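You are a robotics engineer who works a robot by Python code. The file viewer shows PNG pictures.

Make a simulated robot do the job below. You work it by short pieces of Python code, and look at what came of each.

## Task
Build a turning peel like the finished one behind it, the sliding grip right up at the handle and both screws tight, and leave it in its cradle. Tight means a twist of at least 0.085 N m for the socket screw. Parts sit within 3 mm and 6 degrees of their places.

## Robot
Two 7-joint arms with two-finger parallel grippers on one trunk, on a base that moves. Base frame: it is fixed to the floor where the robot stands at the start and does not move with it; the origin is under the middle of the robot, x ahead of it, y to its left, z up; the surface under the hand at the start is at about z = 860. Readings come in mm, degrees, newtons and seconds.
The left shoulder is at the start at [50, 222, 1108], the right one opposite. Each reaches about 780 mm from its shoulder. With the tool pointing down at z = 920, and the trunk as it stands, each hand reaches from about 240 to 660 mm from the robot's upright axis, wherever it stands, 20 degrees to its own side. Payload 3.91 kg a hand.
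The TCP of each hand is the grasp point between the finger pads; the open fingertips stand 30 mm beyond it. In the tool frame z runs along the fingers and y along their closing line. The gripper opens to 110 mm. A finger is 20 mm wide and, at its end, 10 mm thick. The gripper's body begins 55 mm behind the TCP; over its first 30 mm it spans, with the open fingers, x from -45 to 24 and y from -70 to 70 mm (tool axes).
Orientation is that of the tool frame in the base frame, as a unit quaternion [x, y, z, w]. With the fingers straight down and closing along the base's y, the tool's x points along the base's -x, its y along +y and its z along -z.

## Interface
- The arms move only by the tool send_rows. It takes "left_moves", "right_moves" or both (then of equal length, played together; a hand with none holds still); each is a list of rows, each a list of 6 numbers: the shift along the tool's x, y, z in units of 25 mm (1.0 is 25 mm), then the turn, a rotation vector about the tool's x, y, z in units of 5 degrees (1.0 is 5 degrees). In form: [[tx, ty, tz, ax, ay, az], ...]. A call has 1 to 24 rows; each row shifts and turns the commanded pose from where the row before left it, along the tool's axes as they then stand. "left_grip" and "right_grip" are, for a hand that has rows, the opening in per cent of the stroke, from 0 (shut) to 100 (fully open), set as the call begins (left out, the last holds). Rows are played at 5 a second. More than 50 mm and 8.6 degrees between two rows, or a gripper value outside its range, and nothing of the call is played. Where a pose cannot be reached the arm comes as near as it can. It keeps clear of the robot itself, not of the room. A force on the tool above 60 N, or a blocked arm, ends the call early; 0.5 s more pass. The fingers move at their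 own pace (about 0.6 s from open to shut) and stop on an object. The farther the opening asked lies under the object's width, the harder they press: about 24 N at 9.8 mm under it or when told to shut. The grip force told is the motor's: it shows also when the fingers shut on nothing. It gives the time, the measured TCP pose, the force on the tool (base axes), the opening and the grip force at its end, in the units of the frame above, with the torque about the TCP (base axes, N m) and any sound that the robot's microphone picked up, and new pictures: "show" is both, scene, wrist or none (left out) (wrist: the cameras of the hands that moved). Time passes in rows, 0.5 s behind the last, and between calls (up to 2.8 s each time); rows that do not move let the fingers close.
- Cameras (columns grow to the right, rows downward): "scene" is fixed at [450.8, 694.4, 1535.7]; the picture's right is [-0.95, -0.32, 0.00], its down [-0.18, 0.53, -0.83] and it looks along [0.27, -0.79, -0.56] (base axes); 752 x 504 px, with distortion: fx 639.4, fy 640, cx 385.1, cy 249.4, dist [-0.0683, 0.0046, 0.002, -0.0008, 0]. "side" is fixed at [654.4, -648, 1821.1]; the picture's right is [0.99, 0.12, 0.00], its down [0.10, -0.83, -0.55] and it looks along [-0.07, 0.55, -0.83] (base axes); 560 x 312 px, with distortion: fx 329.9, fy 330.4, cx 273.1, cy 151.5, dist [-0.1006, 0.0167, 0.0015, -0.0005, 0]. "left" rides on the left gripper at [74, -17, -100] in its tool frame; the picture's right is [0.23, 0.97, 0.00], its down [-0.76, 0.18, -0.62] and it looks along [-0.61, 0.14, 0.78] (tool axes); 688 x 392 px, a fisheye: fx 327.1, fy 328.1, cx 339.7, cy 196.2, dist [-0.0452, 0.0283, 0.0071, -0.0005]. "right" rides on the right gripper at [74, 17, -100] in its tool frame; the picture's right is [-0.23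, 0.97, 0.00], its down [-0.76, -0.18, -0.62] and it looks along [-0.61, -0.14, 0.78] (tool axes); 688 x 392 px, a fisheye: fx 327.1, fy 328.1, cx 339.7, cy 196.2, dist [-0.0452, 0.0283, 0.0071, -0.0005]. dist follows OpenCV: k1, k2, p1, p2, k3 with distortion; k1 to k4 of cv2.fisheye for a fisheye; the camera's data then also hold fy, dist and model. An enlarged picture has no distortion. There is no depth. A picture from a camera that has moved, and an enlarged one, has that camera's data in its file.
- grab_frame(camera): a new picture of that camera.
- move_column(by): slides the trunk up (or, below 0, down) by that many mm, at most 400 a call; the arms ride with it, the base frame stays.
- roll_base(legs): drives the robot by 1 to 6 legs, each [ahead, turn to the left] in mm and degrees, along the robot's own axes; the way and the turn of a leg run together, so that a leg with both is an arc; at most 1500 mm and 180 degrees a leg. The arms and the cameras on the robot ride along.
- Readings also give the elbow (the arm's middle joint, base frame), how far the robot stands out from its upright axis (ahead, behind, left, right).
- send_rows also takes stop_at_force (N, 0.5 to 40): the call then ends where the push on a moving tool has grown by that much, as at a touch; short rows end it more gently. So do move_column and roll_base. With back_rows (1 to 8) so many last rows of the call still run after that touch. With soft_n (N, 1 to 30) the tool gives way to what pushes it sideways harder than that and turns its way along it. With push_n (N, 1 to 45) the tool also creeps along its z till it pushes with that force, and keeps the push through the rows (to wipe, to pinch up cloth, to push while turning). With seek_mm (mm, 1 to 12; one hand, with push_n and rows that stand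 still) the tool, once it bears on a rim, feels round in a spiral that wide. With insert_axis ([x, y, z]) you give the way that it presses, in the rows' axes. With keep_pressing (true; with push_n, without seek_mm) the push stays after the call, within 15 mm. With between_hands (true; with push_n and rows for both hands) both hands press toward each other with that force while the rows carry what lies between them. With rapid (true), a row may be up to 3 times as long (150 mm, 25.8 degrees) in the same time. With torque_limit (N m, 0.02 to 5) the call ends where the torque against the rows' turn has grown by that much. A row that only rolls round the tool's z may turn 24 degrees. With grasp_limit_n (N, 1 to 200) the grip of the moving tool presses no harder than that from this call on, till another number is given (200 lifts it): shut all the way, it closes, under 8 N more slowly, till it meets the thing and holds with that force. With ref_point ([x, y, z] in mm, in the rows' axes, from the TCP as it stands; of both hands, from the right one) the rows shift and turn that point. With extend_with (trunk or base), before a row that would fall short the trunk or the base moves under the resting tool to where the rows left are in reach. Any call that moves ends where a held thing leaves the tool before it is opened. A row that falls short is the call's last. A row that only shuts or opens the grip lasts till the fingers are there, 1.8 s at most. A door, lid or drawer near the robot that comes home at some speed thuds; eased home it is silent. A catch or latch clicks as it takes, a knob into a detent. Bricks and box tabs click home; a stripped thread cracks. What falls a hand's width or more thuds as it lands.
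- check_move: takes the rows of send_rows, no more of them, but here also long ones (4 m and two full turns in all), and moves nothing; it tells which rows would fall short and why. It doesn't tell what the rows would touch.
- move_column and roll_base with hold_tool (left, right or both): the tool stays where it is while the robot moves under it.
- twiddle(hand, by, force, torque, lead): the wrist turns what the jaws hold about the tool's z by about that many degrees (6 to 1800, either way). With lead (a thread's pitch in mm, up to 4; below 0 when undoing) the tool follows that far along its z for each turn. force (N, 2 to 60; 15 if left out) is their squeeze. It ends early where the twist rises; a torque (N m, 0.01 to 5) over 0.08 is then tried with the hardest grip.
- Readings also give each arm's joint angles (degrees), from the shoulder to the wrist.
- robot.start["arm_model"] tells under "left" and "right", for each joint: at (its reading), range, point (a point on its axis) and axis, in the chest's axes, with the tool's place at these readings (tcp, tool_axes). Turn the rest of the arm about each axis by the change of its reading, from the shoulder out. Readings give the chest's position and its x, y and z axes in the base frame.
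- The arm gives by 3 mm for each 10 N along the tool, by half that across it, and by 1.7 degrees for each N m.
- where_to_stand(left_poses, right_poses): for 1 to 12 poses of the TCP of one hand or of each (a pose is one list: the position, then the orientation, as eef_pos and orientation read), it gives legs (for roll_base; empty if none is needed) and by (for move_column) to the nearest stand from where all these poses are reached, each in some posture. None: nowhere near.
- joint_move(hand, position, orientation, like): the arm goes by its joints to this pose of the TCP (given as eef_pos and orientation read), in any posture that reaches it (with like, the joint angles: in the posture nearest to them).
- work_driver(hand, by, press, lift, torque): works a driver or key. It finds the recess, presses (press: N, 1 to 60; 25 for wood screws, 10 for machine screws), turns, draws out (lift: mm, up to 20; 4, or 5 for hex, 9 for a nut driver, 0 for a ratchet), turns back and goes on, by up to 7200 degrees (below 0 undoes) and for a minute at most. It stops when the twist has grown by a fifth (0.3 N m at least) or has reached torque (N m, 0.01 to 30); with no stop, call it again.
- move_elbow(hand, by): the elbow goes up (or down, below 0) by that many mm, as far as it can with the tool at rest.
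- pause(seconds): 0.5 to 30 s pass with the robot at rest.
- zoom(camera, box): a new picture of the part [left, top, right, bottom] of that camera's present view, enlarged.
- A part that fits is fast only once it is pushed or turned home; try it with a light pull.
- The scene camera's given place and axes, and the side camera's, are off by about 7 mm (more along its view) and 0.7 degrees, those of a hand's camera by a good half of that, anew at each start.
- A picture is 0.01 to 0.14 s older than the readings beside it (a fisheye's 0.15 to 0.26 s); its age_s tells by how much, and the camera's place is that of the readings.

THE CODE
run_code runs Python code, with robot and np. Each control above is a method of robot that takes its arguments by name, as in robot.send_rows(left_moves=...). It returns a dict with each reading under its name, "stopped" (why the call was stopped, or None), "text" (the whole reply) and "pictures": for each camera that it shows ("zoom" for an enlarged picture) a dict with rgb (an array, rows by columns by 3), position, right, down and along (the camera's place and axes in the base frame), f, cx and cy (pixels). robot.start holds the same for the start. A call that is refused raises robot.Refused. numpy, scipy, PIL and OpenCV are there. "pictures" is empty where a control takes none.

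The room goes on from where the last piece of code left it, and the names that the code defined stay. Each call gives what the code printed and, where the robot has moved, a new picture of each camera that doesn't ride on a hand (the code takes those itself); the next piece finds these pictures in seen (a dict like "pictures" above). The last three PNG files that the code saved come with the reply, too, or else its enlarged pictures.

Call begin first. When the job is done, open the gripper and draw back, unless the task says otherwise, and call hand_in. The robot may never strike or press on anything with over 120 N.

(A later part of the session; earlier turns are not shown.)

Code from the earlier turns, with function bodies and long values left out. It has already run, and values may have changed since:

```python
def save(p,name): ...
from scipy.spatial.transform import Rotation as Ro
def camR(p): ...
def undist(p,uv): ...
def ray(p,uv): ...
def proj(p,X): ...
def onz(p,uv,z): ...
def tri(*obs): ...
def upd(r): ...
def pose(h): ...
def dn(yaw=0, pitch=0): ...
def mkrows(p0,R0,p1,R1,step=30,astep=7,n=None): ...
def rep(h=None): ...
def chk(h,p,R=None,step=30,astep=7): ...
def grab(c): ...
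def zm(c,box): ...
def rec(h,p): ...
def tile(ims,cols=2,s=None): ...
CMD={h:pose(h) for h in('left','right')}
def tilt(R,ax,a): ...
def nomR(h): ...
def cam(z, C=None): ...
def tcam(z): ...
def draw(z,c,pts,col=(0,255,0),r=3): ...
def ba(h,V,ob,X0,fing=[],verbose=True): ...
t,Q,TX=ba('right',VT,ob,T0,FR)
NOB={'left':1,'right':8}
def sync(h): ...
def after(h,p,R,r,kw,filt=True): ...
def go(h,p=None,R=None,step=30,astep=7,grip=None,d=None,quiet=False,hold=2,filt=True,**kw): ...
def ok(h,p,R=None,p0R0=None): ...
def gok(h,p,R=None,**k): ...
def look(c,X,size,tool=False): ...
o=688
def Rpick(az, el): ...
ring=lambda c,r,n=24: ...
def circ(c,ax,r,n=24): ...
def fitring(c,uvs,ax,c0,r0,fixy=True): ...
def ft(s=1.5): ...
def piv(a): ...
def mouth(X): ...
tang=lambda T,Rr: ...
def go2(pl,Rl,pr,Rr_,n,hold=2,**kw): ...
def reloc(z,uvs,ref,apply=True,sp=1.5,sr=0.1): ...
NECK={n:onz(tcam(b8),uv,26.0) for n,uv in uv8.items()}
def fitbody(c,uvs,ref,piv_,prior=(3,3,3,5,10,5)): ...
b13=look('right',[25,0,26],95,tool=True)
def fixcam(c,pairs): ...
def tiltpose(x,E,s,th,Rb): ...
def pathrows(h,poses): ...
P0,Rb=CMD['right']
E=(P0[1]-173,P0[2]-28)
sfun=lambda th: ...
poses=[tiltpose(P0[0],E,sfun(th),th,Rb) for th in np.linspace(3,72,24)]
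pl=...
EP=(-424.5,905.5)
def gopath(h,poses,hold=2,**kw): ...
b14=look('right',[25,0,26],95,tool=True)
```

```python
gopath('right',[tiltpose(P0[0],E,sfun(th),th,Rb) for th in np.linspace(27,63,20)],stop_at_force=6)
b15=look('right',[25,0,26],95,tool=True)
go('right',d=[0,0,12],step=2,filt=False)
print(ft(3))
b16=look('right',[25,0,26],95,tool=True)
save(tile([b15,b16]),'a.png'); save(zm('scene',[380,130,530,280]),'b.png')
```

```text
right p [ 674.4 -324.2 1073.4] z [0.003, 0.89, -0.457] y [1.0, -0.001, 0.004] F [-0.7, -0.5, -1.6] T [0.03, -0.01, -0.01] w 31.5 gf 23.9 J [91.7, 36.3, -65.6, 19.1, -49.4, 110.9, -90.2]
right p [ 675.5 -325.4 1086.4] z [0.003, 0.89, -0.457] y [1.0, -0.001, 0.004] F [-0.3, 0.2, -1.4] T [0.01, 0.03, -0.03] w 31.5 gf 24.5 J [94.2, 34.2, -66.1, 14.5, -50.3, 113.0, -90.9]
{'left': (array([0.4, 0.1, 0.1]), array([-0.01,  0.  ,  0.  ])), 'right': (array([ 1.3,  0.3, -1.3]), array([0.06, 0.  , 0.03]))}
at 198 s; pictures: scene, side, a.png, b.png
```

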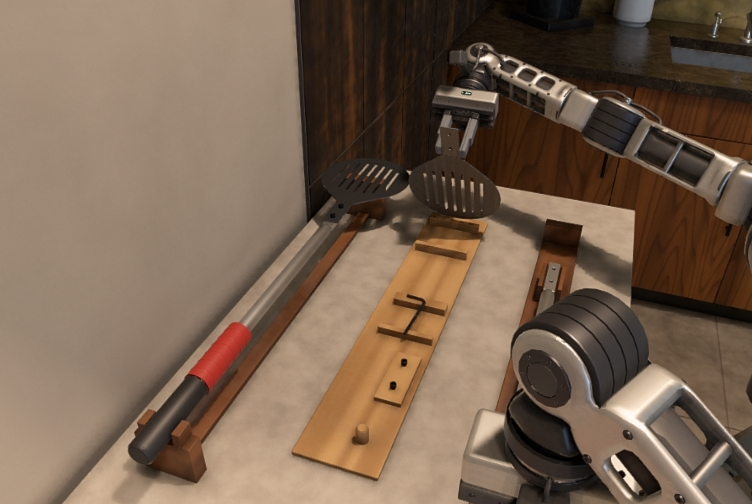

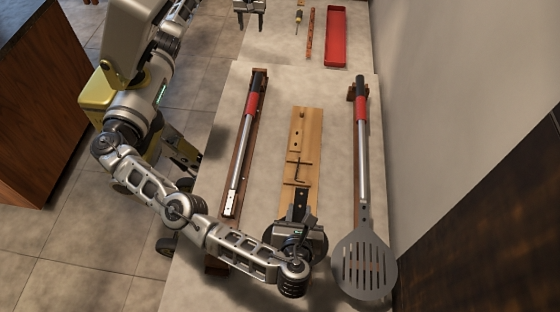

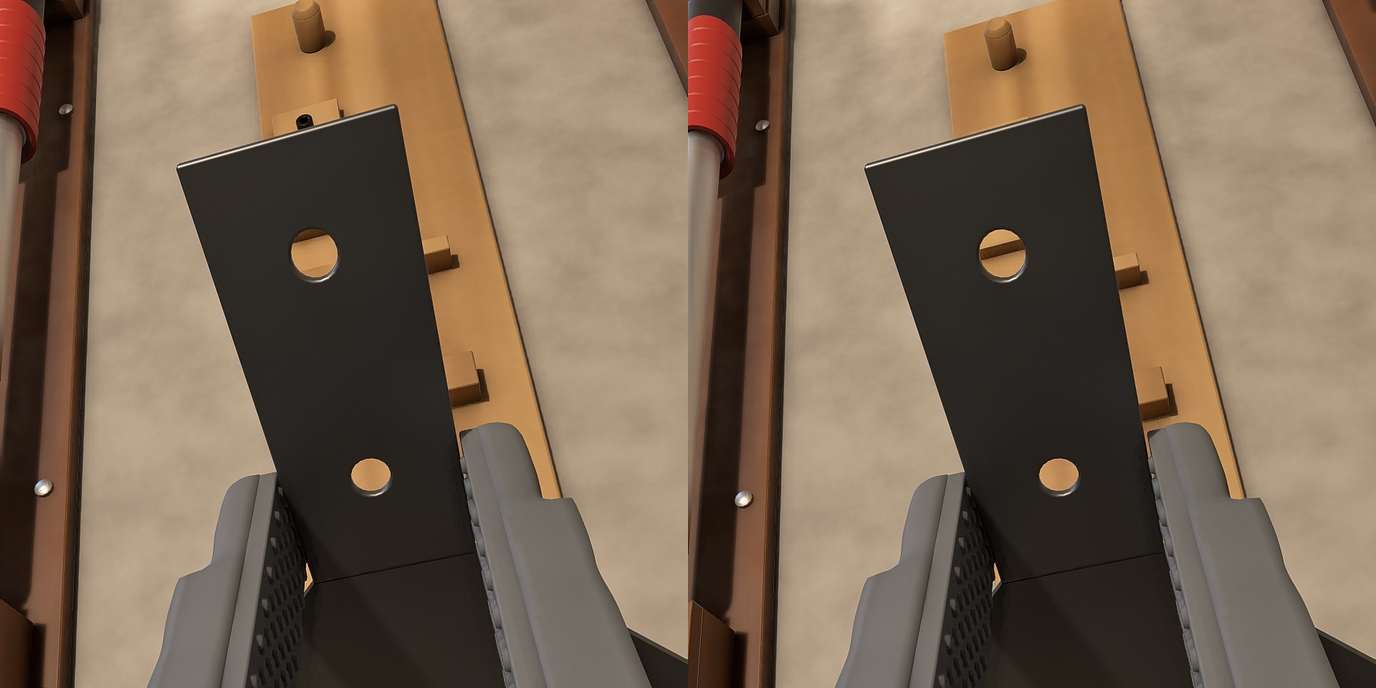

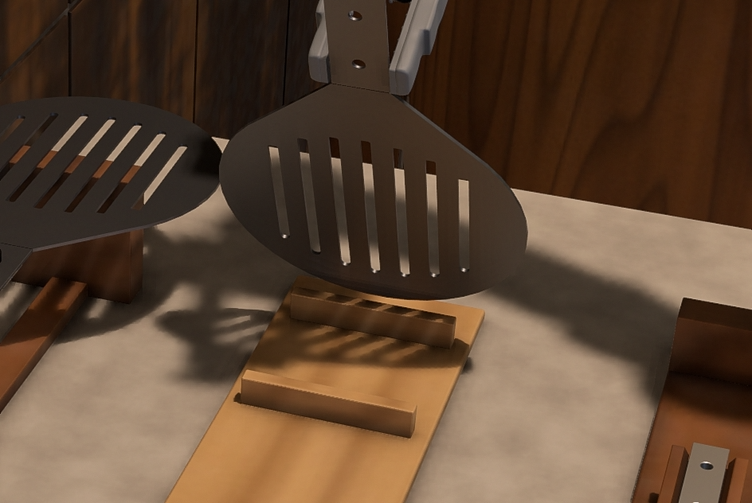

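```python
go('right',d=[-20,0,36],step=5,filt=False,stop_at_force=5)
Rb2=dn(-90+0.3)
pt,Rt=tiltpose(464.9,EP,195,63,Rb2)
ok('right',pt+[0,0,30],Rt)
go('right',pt+[0,0,30],Rt,step=9,filt=False,stop_at_force=5)
b17=look('right',[25,0,26],95,tool=True)
save(tile([b16,b17]),'a.png'); save(zm('scene',[490,130,640,280]),'b.png')
```

```text
right p [ 654.3 -325.4 1122.3] z [0.003, 0.89, -0.457] y [1.0, -0.001, 0.004] F [0.1, 0.2, -1.4] T [0.01, 0.0, 0.01] w 31.5 gf 24.4 J [93.8, 42.9, -63.4, 32.6, -47.1, 109.4, -79.9]
right p [ 465.5 -358.3 1123.2] z [0.003, 0.89, -0.457] y [1.0, -0.001, 0.004] F [0.1, 0.1, -2.2] T [0.03, -0.03, 0.0] w 31.5 gf 24.0 J [74.4, 87.3, -55.5, 89.9, -27.4, 96.5, -72.2]
at 209 s; pictures: scene, side, a.png, b.png
```

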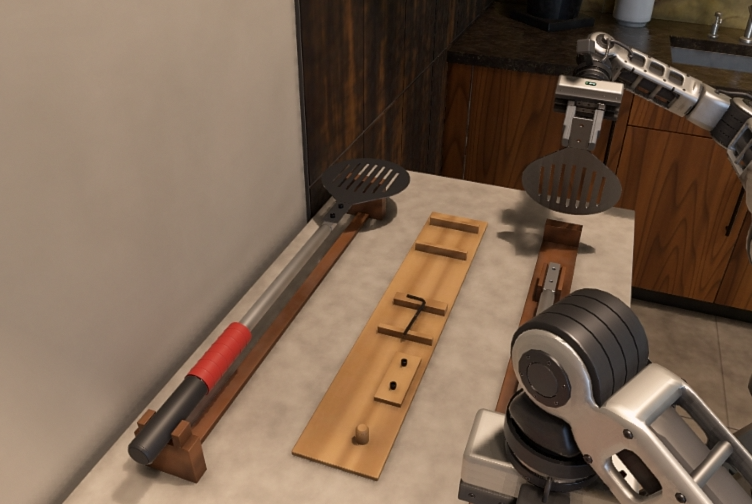

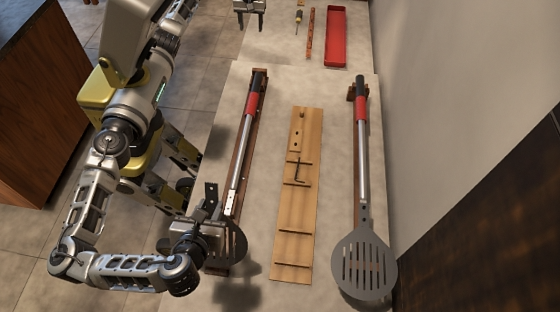

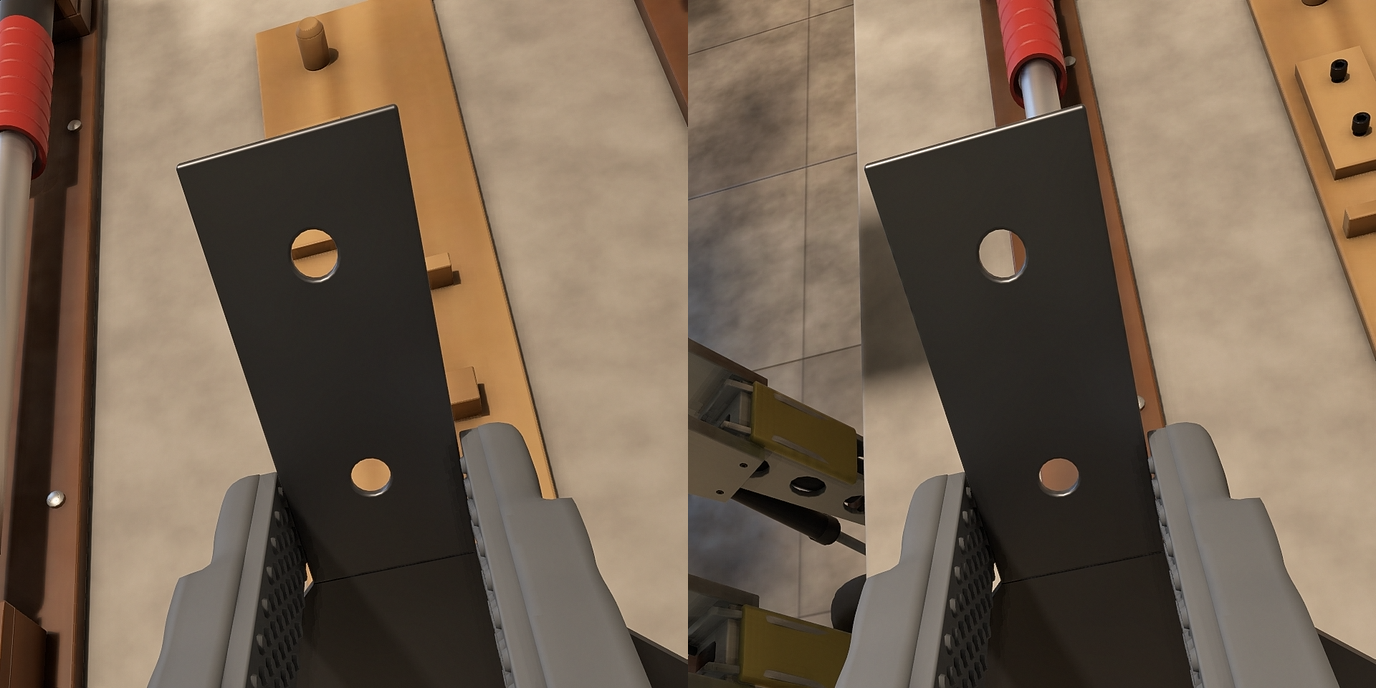

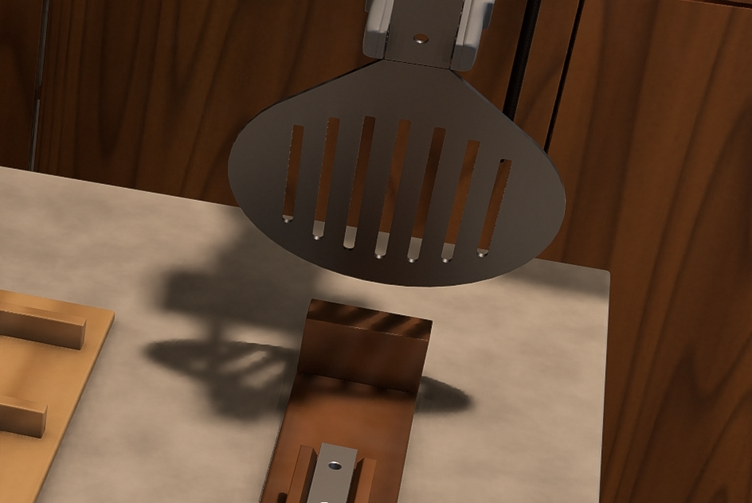

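```python
r=go('right',pt,Rt,step=3,filt=False,stop_at_force=3)
s2f=lambda th:162.3+32.7*np.clip((th-10)/30,0,1)
if not r['stopped']:
    r=gopath('right',[tiltpose(464.9,EP,s2f(th),th,Rb2) for th in np.linspace(61,35,14)],stop_at_force=4)
b18=look('right',[25,0,26],95,tool=True)
if not r['stopped']:
    r=gopath('right',[tiltpose(464.9,EP,s2f(th),th,Rb2) for th in np.linspace(33.5,10,20)],stop_at_force=4)
b19=look('right',[25,0,26],95,tool=True); b19w=look('right',[45,0,45],130,tool=True)
save(tile([b18,b19]),'a.png'); save(b19w,'b.png')
```

```text
right p [ 465.2 -359.4 1090.8] z [-0.003, 0.89, -0.455] y [1.0, 0.005, 0.003] F [0.2, -1.0, -0.7] T [-0.15, -0.05, 0.06] w 31.5 gf 24.3 J [70.5, 89.2, -58.1, 91.4, -26.9, 93.6, -78.2]
right p [ 466.1 -283.7 1037.9] z [0.001, 0.577, -0.817] y [1.0, 0.005, 0.004] F [-0.6, 0.0, -0.8] T [-0.02, -0.02, -0.01] w 31.5 gf 24.1 J [73.4, 81.9, -56.0, 112.2, -55.7, 87.8, -55.9]
right p [ 465.8 -267.4  961.5] z [-0.003, 0.178, -0.984] y [1.0, 0.0, -0.003] F [-0.3, 0.4, -0.6] T [-0.03, -0.04, 0.0] w 31.5 gf 23.9 J [72.3, 72.2, -62.4, 122.0, -82.0, 94.3, -40.4]
at 220 s; pictures: scene, side, a.png, b.png
```

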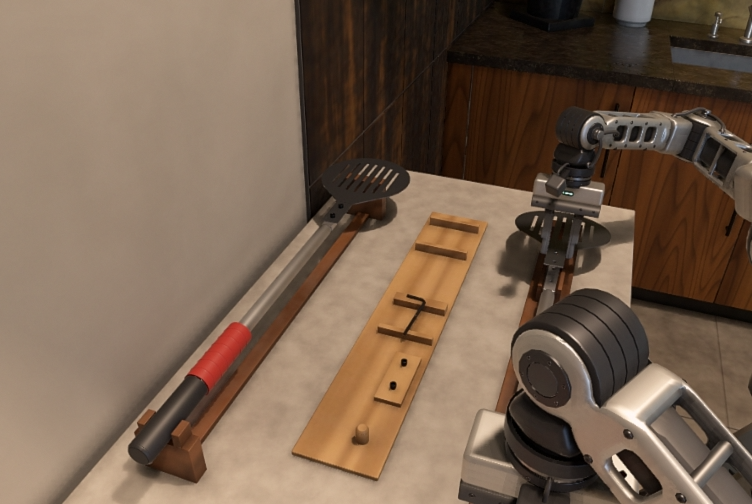

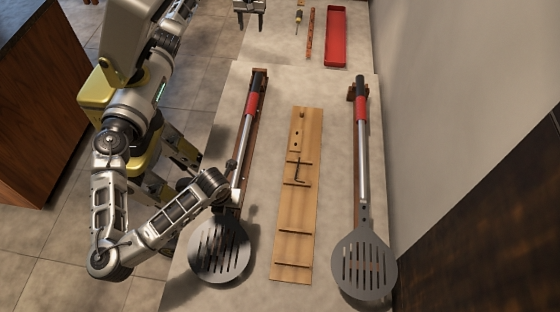

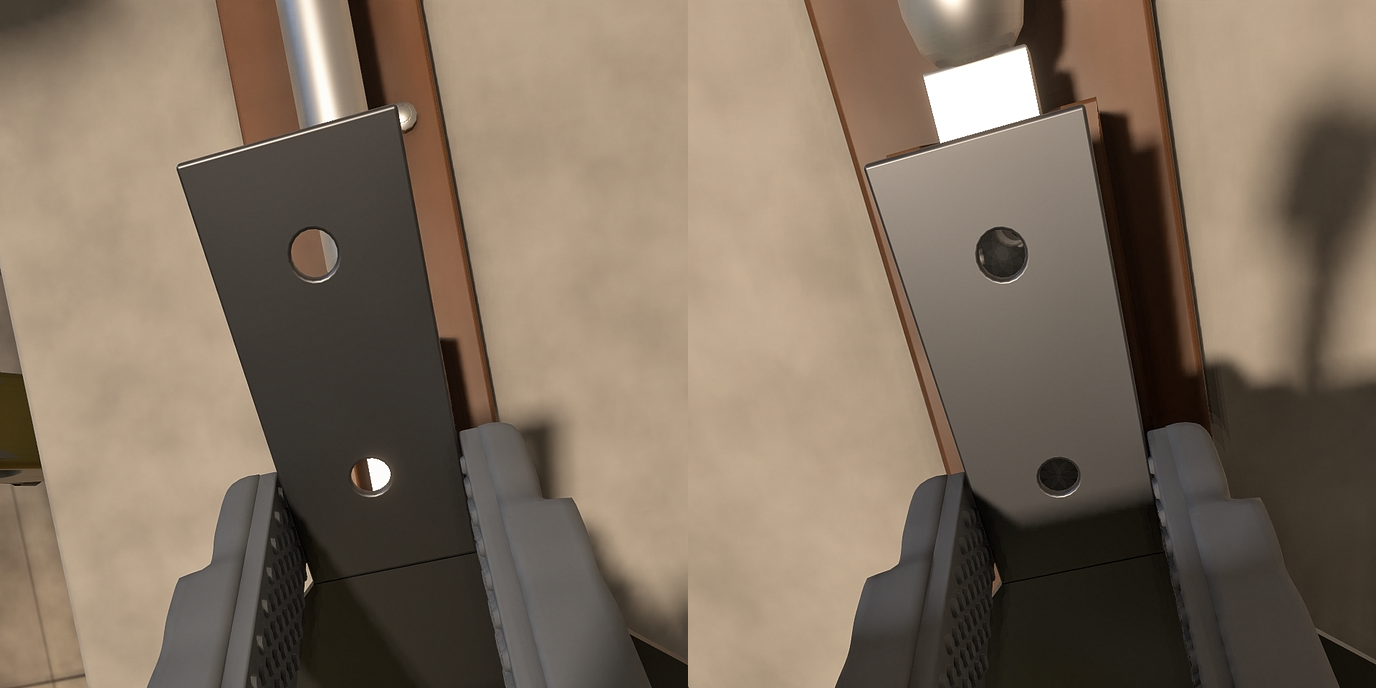

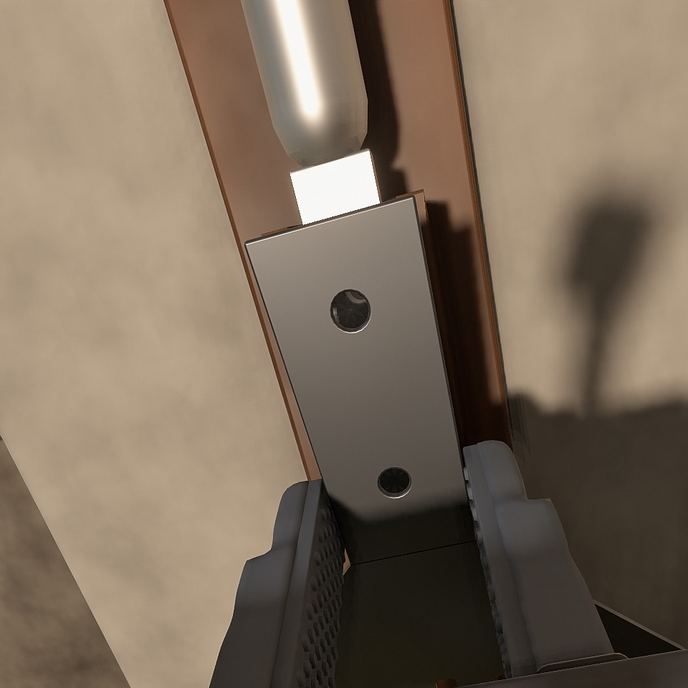

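```python
TX.update(H1=np.array([464.39,-217.8,905.55]),H2=np.array([464.59,-255.65,905.55]),bm=np.array([455.14,-191.39,905.55]),bp=np.array([473.55,-191.37,905.55]))
c=reloc(b19,dict(bm=(923-o,75),bp=(1027-o,46),cpb=(1098-o,98)),TX,sp=0.8)
x=fitbody(tcam(b19),dict(h1=(1001.5-o,254.5),h2=(1058.5-o,477),em=(865-o,168),ep=(1086-o,107),rm=(1003-o,582)),NECK,np.array([0,0,26.]))
Qn=Ro.from_rotvec(x[3:],degrees=True); NK={n:np.array([0,0,26.])+Qn.apply(NECK[n]-[0,0,26.])+x[:3] for n in NECK}; print(NK['h1'],NK['h2'])
# final hand pose that puts both holes over the tang's
a=NK['h1']-NK['h2']; bb=TX['H1']-TX['H2']
aw=dn(-90).apply(a); yaw=np.degrees(np.arctan2(bb[1],bb[0])-np.arctan2(aw[1],aw[0])); print('yaw',yaw)
RF=dn(-90+yaw); PF=(TX['H1']+TX['H2'])/2+[0,0,2]-RF.apply((NK['h1']+NK['h2'])/2); print(PF)
def fin(th):
    Q=Ro.from_euler('x',th,degrees=True); c0=np.array([PF[0],EP[0],EP[1]]); return c0+Q.apply(PF-c0),Q*RF
gopath('right',[fin(th) for th in np.linspace(9,1.5,10)],stop_at_force=3)
b20=look('right',[40,0,28],75,tool=True); b21=look('right',[25,0,26],55,tool=True)
save(tile([draw(b20,b20,[TX[k] for k in('H1','H2','bm','bp','cmb','cpb')]),b21]),'a.png')
```

```text
reloc [ 0.66  1.75  0.07  0.03 -0.01 -0.02] res [ 0.59 -0.42 -0.2  -0.81 -0.23  0.28]
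body [ 0.07 -0.06  0.05  0.55  0.54 -0.12] res [ 0.77 -0.02 -0.    0.29 -0.13  0.02 -0.42 -0.09 -0.21 -0.19]
[44.26 -0.08 25.64] [ 6.44 -0.15 25.99]
yaw 0.41074119588422175
[ 464.79 -262.08  933.37]
right p [ 464.4 -262.4  937.9] z [-0.004, 0.027, -1.0] y [1.0, 0.003, -0.004] F [0.2, 0.2, 0.3] T [-0.09, -0.08, 0.02] w 31.5 gf 24.1 J [70.9, 67.5, -66.4, 124.2, -91.7, 97.8, -35.0]
at 223 s; pictures: scene, side, a.png
```

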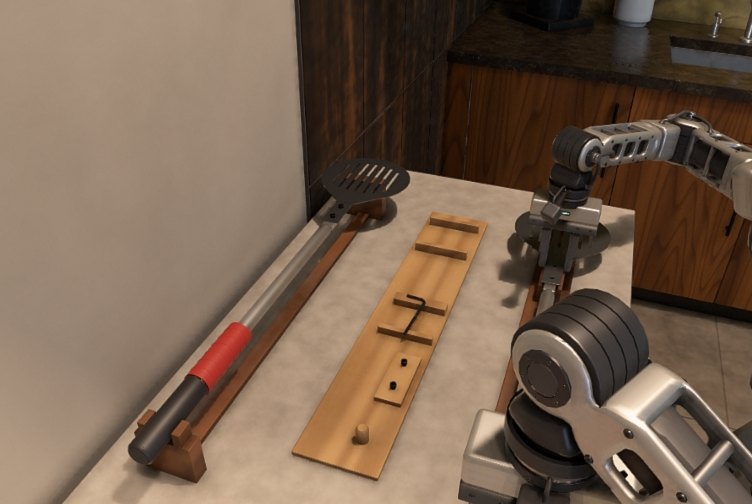

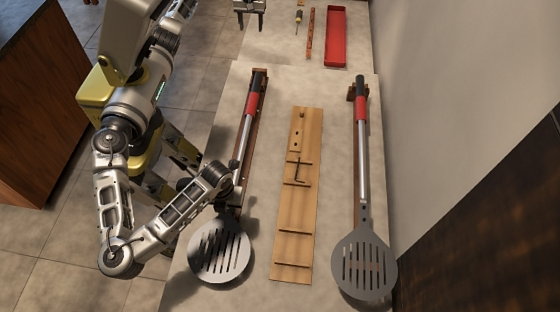

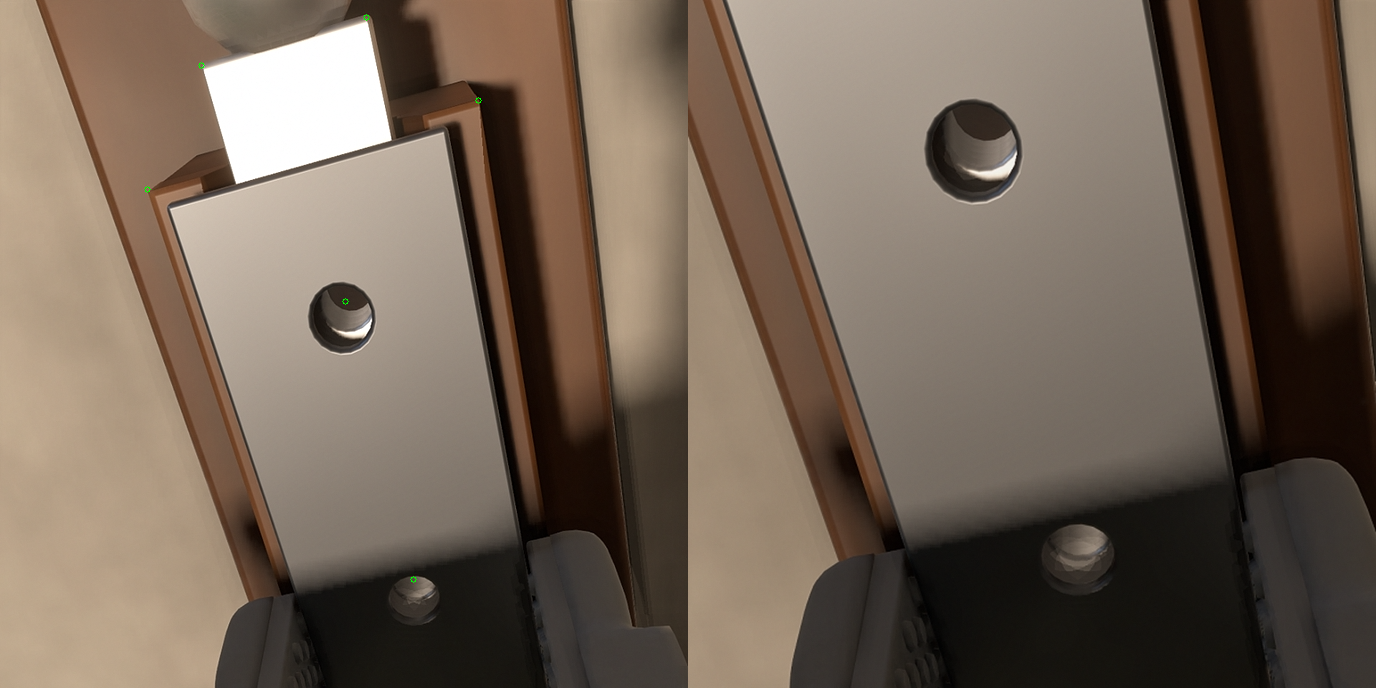

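```python
c=reloc(b20,dict(bm=(203,68),bp=(369,20),cmb=(149,192),cpb=(478,101)),TX,sp=0.5)
gopath('right',[fin(th) for th in np.linspace(1.3,0.1,8)],stop_at_force=3)
print(ft(1.5))
b22=look('right',[40,0,28],75,tool=True); b23=look('right',[25,0,26],55,tool=True)
save(tile([draw(b22,b22,[TX[k] for k in('H1','H2','bm','bp','cmb','cpb')]),b23]),'a.png'); save(zm('scene',[535,255,570,292]),'b.png')
```

```text
reloc [-0.14  0.25  0.15  0.01 -0.   -0.02] res [-0.45 -0.85 -1.44 -0.23  0.26 -0.61  1.55  1.63]
  [resync] right [-0.19 -0.38  1.35] 0.54 stopped in row 7 (right hand): the force on the tool changed by as much as was asked; the commanded pose now lies on the row's line, as far along as the tool got 
right p [ 464.6 -262.5  935. ] z [-0.001, 0.01, -1.0] y [1.0, 0.003, -0.001] F [0.6, -0.3, 0.7] T [-0.08, -0.06, -0.03] w 31.5 gf 23.7 J [70.8, 67.0, -66.8, 124.5, -92.7, 98.3, -34.4]
STOPPED stopped in row 7 (right hand): the force on the tool changed by as much as was asked; the commanded pose now lies on the row's line, as far along as the tool got
{'left': (array([ 0. , -1.3,  0.9]), array([-0.02, -0.01,  0.01])), 'right': (array([-1.3,  0.5,  0. ]), array([ 0.02, -0.03, -0.01]))}
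at 226 s; pictures: scene, side, a.png, b.png
```

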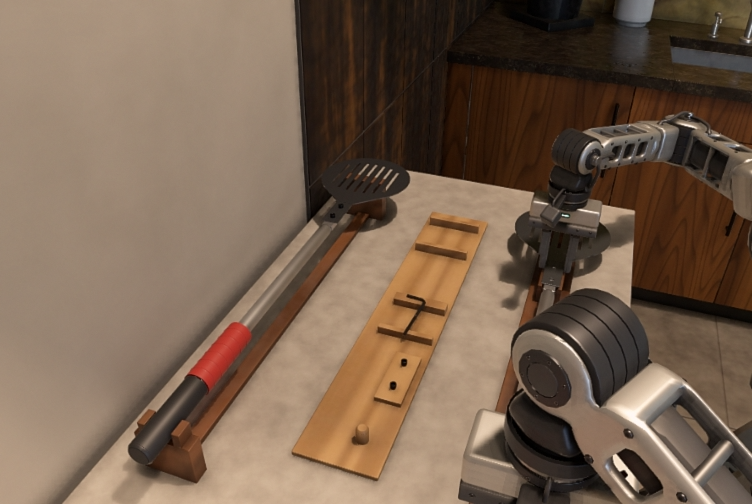

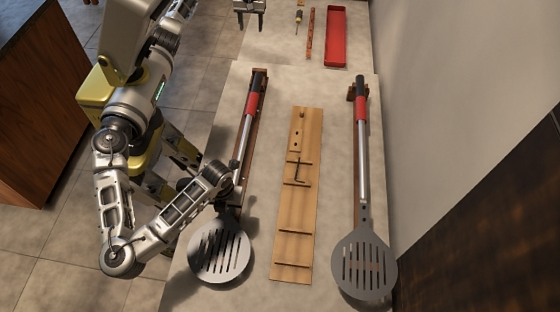

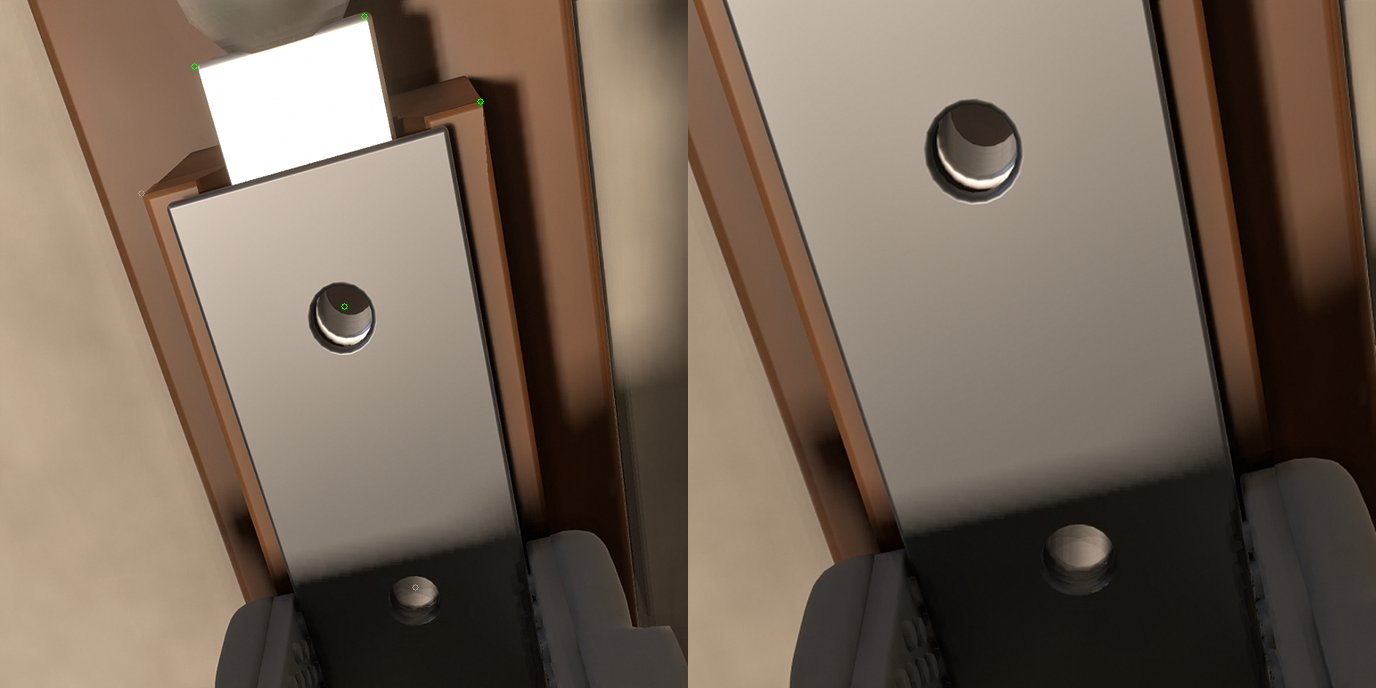

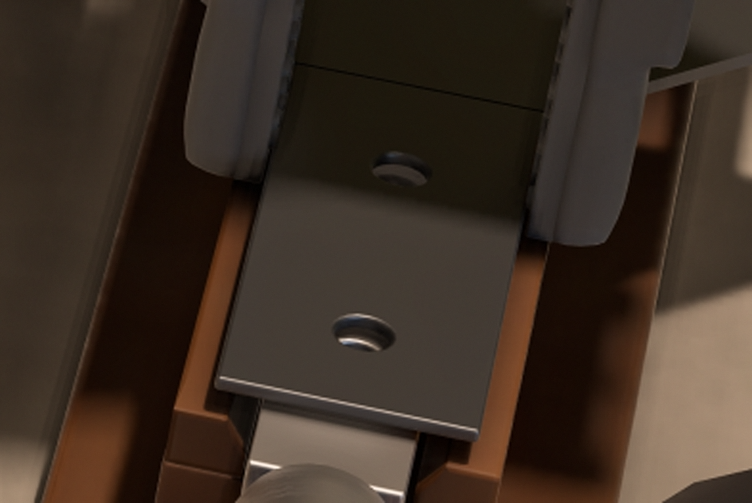

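```python
c=reloc(b22,dict(bm=(198,68),bp=(368,19),cmb=(143,196),cpb=(481,102)),TX,sp=0.8)
P,R=CMD['right']; print(P+R.apply(NK['h1']),TX['H1'],P+R.apply(NK['h2']),TX['H2'])
dxy=((TX['H1']+TX['H2'])/2-(P+R.apply((NK['h1']+NK['h2'])/2))); print(dxy)
if np.linalg.norm(dxy[:2])>0.25 and np.linalg.norm(dxy[:2])<1.5: go('right',d=[dxy[0],dxy[1],0.1],filt=False,hold=3)
go('right',grip=32,hold=5,filt=False)
b24=look('right',[40,0,28],75,tool=True)
go('right',d=[0,0,25],step=6,filt=False)
gok('right',[464.5,-262,955],tilt(dn(-90),'x',20),grip=50)
b25=look('right',[464.5,-228,907],85)
save(tile([b24,b25]),'a.png')
```

```text
reloc [-0.24  0.25  0.07  0.   -0.01 -0.  ] res [-0.64  0.2  -1.2  -0.35  0.75 -0.74  1.11  0.82]
[ 464.12 -217.73  909.88] [ 464.39 -217.8   905.55] [ 464.15 -255.55  909.14] [ 464.59 -255.65  905.55]
[ 0.35 -0.08 -3.96]
right p [ 466.9 -263.5  935.7] z [-0.001, 0.01, -1.0] y [1.0, 0.003, -0.001] F [-0.8, -0.1, 0.1] T [-0.01, -0.02, -0.04] w 31.5 gf 23.4 J [70.8, 66.8, -66.8, 124.3, -92.7, 98.3, -34.4]
right p [ 466.9 -263.5  935.7] z [-0.001, 0.01, -1.0] y [1.0, 0.003, -0.001] F [-0.7, 0.2, 0.0] T [0.0, -0.01, -0.01] w 35.6 gf 0.1 J [70.8, 66.8, -66.8, 124.3, -92.7, 98.3, -34.4]
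right p [ 466.8 -262.   959.7] z [-0.001, 0.01, -1.0] y [1.0, 0.003, -0.001] F [0.0, 0.3, 0.3] T [0.01, -0.01, -0.01] w 35.6 gf 0.0 J [73.7, 66.2, -64.7, 123.9, -89.3, 101.7, -33.8]
right p [ 465.3 -263.5  954.2] z [-0.006, 0.337, -0.941] y [1.0, 0.004, -0.005] F [0.7, -0.7, -0.6] T [-0.01, -0.02, 0.01] w 54.6 gf 0.0 J [66.2, 76.3, -60.6, 120.8, -77.0, 84.7, -46.9]
at 231 s; pictures: scene, side, a.png
```

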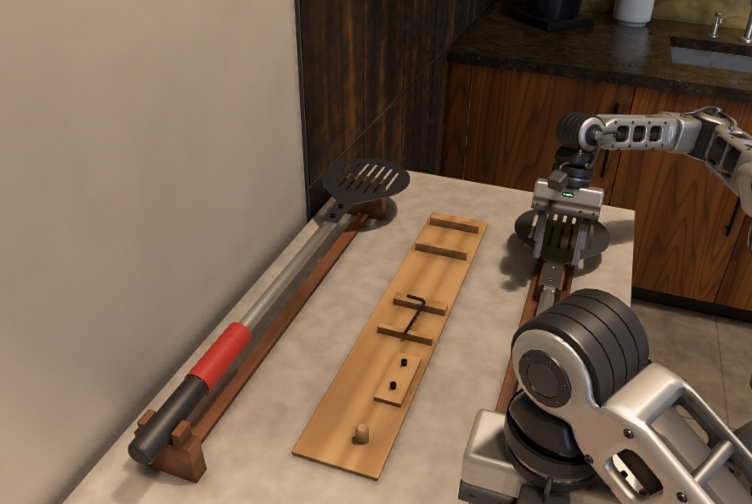

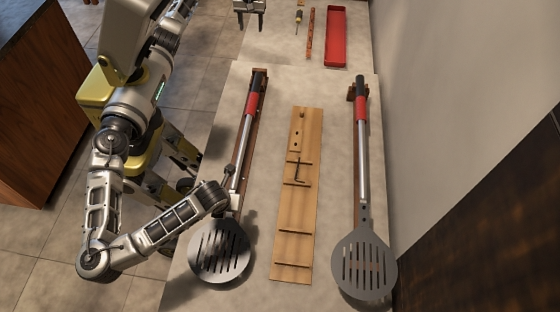

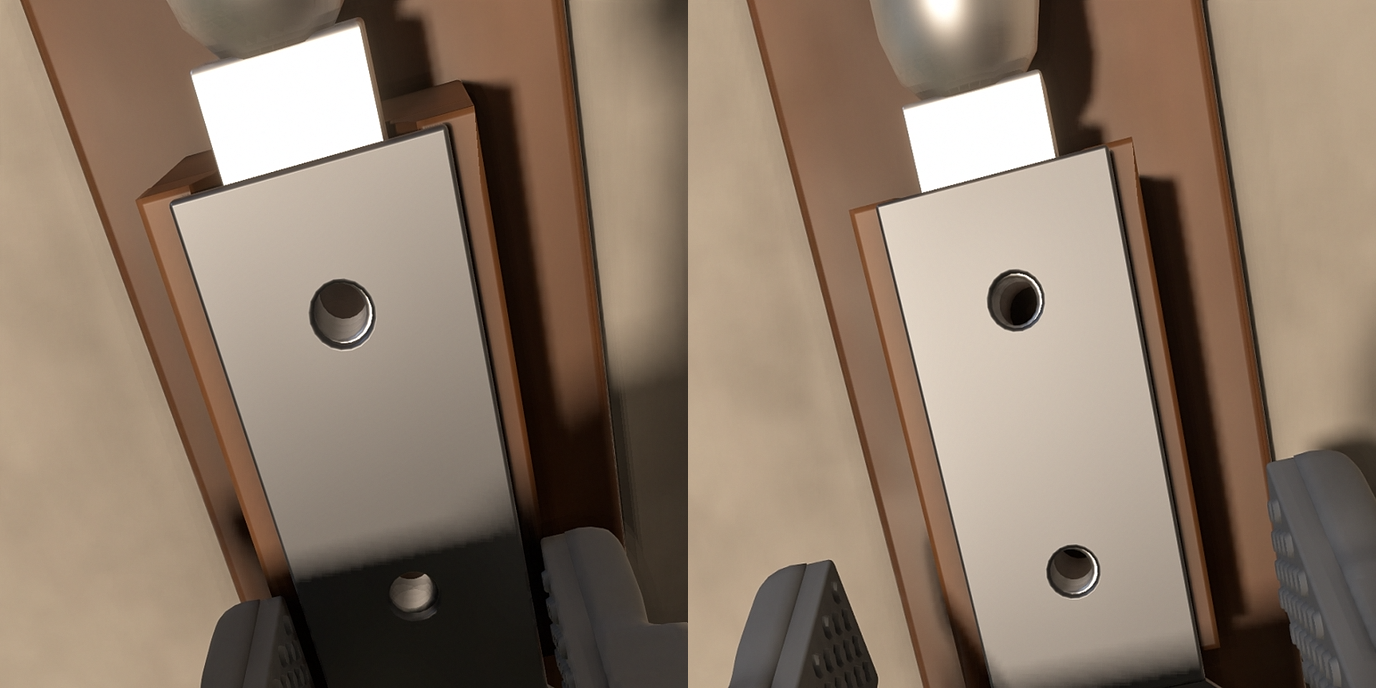

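```python
c=reloc(b25,dict(bm=(903-o,109),bp=(1040-o,71),cmb=(850-o,211),cpb=(1131-o,138),cpt=(1219-o,646)),TX,sp=0.8)
print(onz(c,(1016-o,300),907.5),onz(c,(1073-o,571),907.5))
gok('right',[500,-220,990],dn(-90))
SB=np.array([644.8,30.3,885.])
gok('right',[644.8,30.3,965],dn(-90),grip=24)
gok('right',[644.8,30.3,935],dn(-90),step=10)
sa=look('right',SB,45)
gok('right',[644.8,30.3,935],dn(0),step=10)
sb=look('right',SB,45)
save(tile([draw(sa,sa,ring(SB,5)),draw(sb,sb,ring(SB,5))]),'a.png')
```

```text
reloc [-0.05 -0.89  0.09 -0.01 -0.    0.07] res [-0.71 -0.59 -1.78  0.5   0.72  0.09  0.43  0.62  1.67 -0.26]
[ 464.8  -217.79  907.5 ] [ 464.84 -255.54  907.5 ]
right p [ 501.1 -219.8  990.3] z [-0.001, -0.004, -1.0] y [1.0, 0.003, -0.001] F [-0.1, 0.2, 0.1] T [0.01, 0.0, 0.04] w 54.6 gf 0.0 J [82.5, 53.2, -66.7, 114.8, -86.9, 107.9, -29.0]
right p [645.5  30.4 963.7] z [-0.001, -0.004, -1.0] y [1.0, 0.003, -0.001] F [-0.5, -0.3, -0.2] T [0.02, 0.0, -0.01] w 26.3 gf 0.2 J [91.2, -4.0, -81.6, 48.5, -94.8, 97.4, -37.9]
right p [645.3  31.1 935.4] z [-0.001, -0.004, -1.0] y [1.0, 0.003, -0.001] F [0.0, 0.2, 0.2] T [-0.01, 0.01, -0.01] w 26.3 gf 0.0 J [88.3, -3.6, -83.0, 49.4, -96.0, 94.6, -37.6]
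right p [646.2  30.  933.6] z [0.002, 0.002, -1.0] y [-0.002, 1.0, 0.002] F [0.9, 0.0, -0.4] T [0.02, -0.01, 0.02] w 26.3 gf 0.2 J [89.1, -3.0, -85.0, 50.0, -93.8, 93.2, -127.4]
at 239 s; pictures: scene, side, a.png
```

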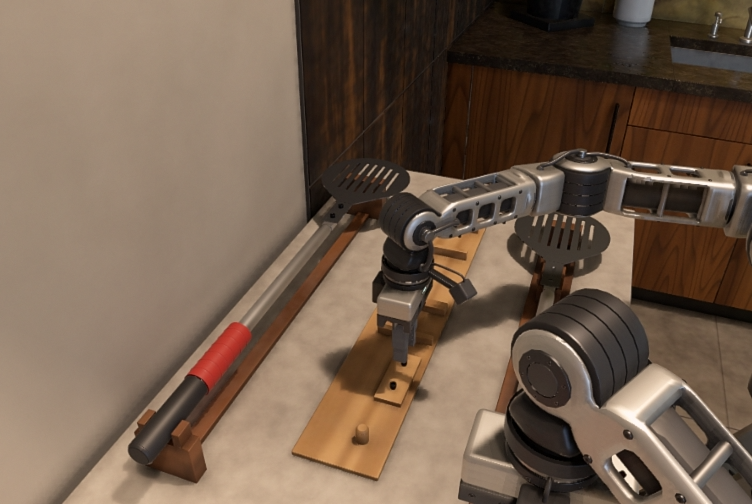

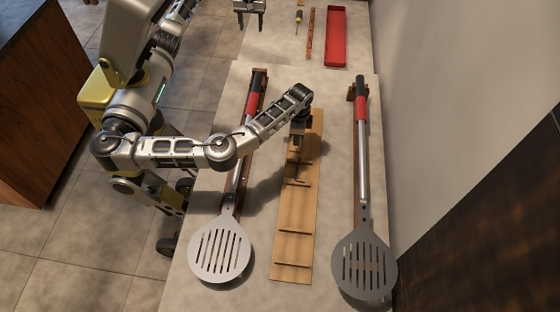

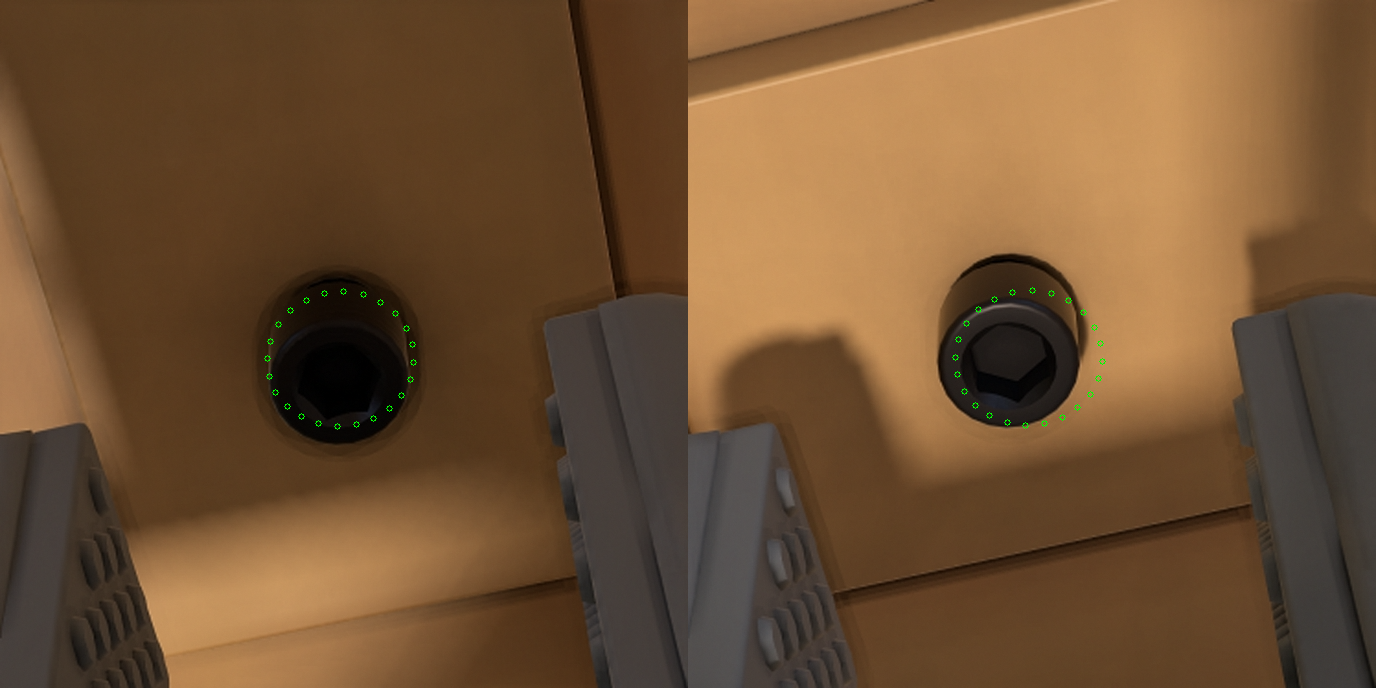

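```python
SBt,e=tri((sa,(339,383)),(sb,(1009-o,364))); print(SBt,e)
print('dia',np.linalg.norm(onz(sb,(938-o,362),SBt[2]-0.5)-onz(sb,(1080-o,360),SBt[2]-0.5)))
gok('right',[SBt[0],SBt[1],SBt[2]+35],dn(-90),step=5,filt=False)
sc1=look('right',[0,0,33],36,tool=True)
def bright(z,g=0.6): return (255*((z['rgb'] if isinstance(z,dict) else z)/255.)**g).astype(np.uint8)
save(draw(bright(sc1),sc1,ring(SBt,4.8)+ring(SBt-[0,0,6],5)+[SBt]),'a.png')
```

```text
[644.44  29.04 885.84] [0.02 0.02]
dia 9.633259197526122
right p [645.3  29.8 918.2] z [-0.001, 0.001, -1.0] y [1.0, -0.003, -0.001] F [-0.6, 0.3, 0.1] T [0.0, -0.01, -0.02] w 26.3 gf 0.0 J [87.3, -2.8, -84.9, 50.4, -95.3, 92.3, -36.9]
at 242 s; pictures: scene, side, a.png
```

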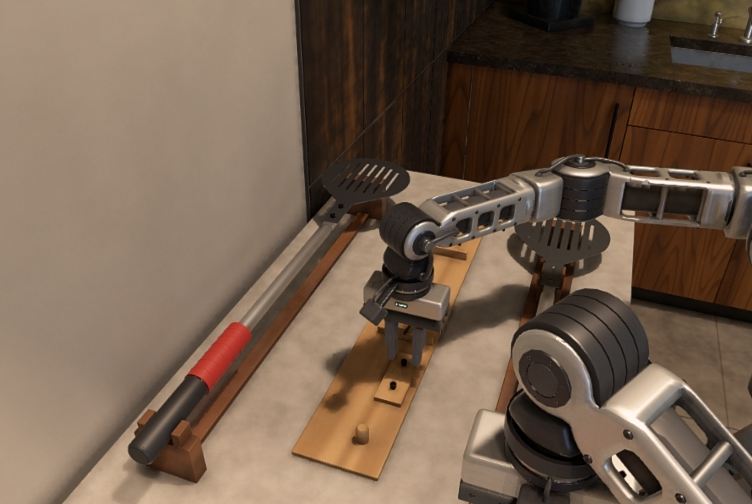

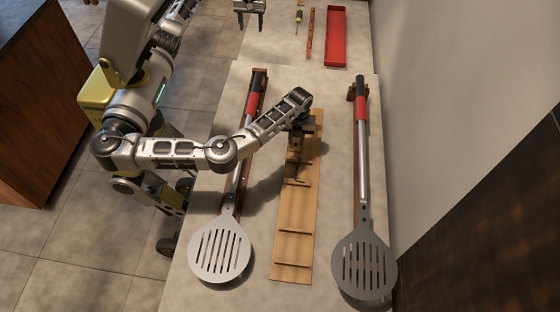

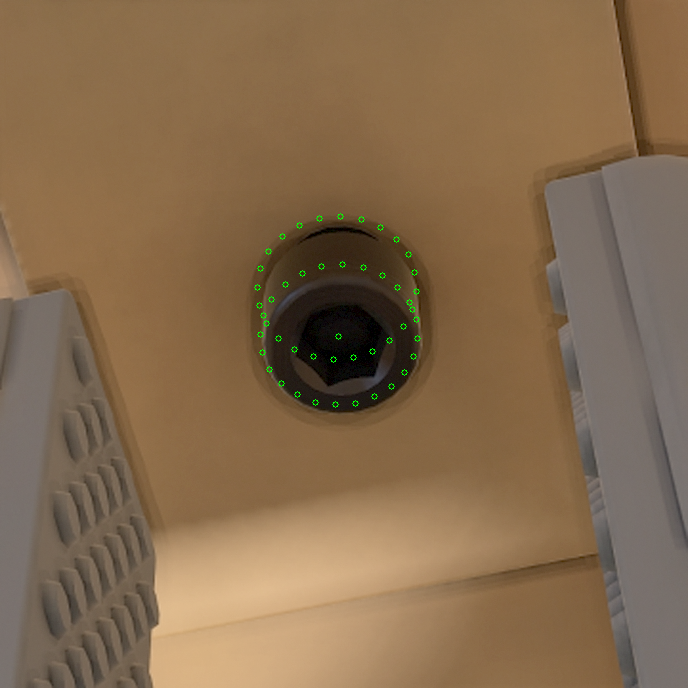

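```python
def touch(h,d,f=3,step=1.0,**kw):
    p0,R0=CMD[h]; d=np.array(d,float); n0=NOB[h]
    rows=mkrows(p0,R0,p0+d,R0,step)
    for i in range(0,len(rows),24):
        r=upd(robot.send_rows(**{h+'_moves':rows[i:i+24]},stop_at_force=f,**kw))
        if r['stopped']: break
    P,_=pose(h); u=d/np.linalg.norm(d)
    CMD[h]=(p0+u*((P-p0)@u),R0) if r['stopped'] else (p0+d,R0)
    print('touch went',round(float((P-p0)@u),2),'of',np.linalg.norm(d),'stopped' if r['stopped'] else 'free', r['text'].split('time_s')[0][:160]); rep(h); return r
touch('right',[0,0,-15])
sc2=look('right',[0,0,25],36,tool=True)
save(draw(bright(sc2),tcam(sc2),circ([0,0,24],[0,0,1],4.8)+circ([0,0,30],[0,0,1],5)+[[0,0,24]]),'a.png'); save(bright(zm('scene',[388,345,420,375])),'b.png')
```

```text
touch went 14.24 of 15.0 free 
right p [644.1  28.5 906.6] z [-0.001, 0.001, -1.0] y [1.0, 0.0, -0.001] F [0.1, -0.6, 2.3] T [-0.02, -0.04, -0.02] w 26.3 gf 0.0 J [86.1, -2.6, -85.6, 50.6, -95.9, 91.1, -37.0]
at 245 s; pictures: scene, side, a.png, b.png
```

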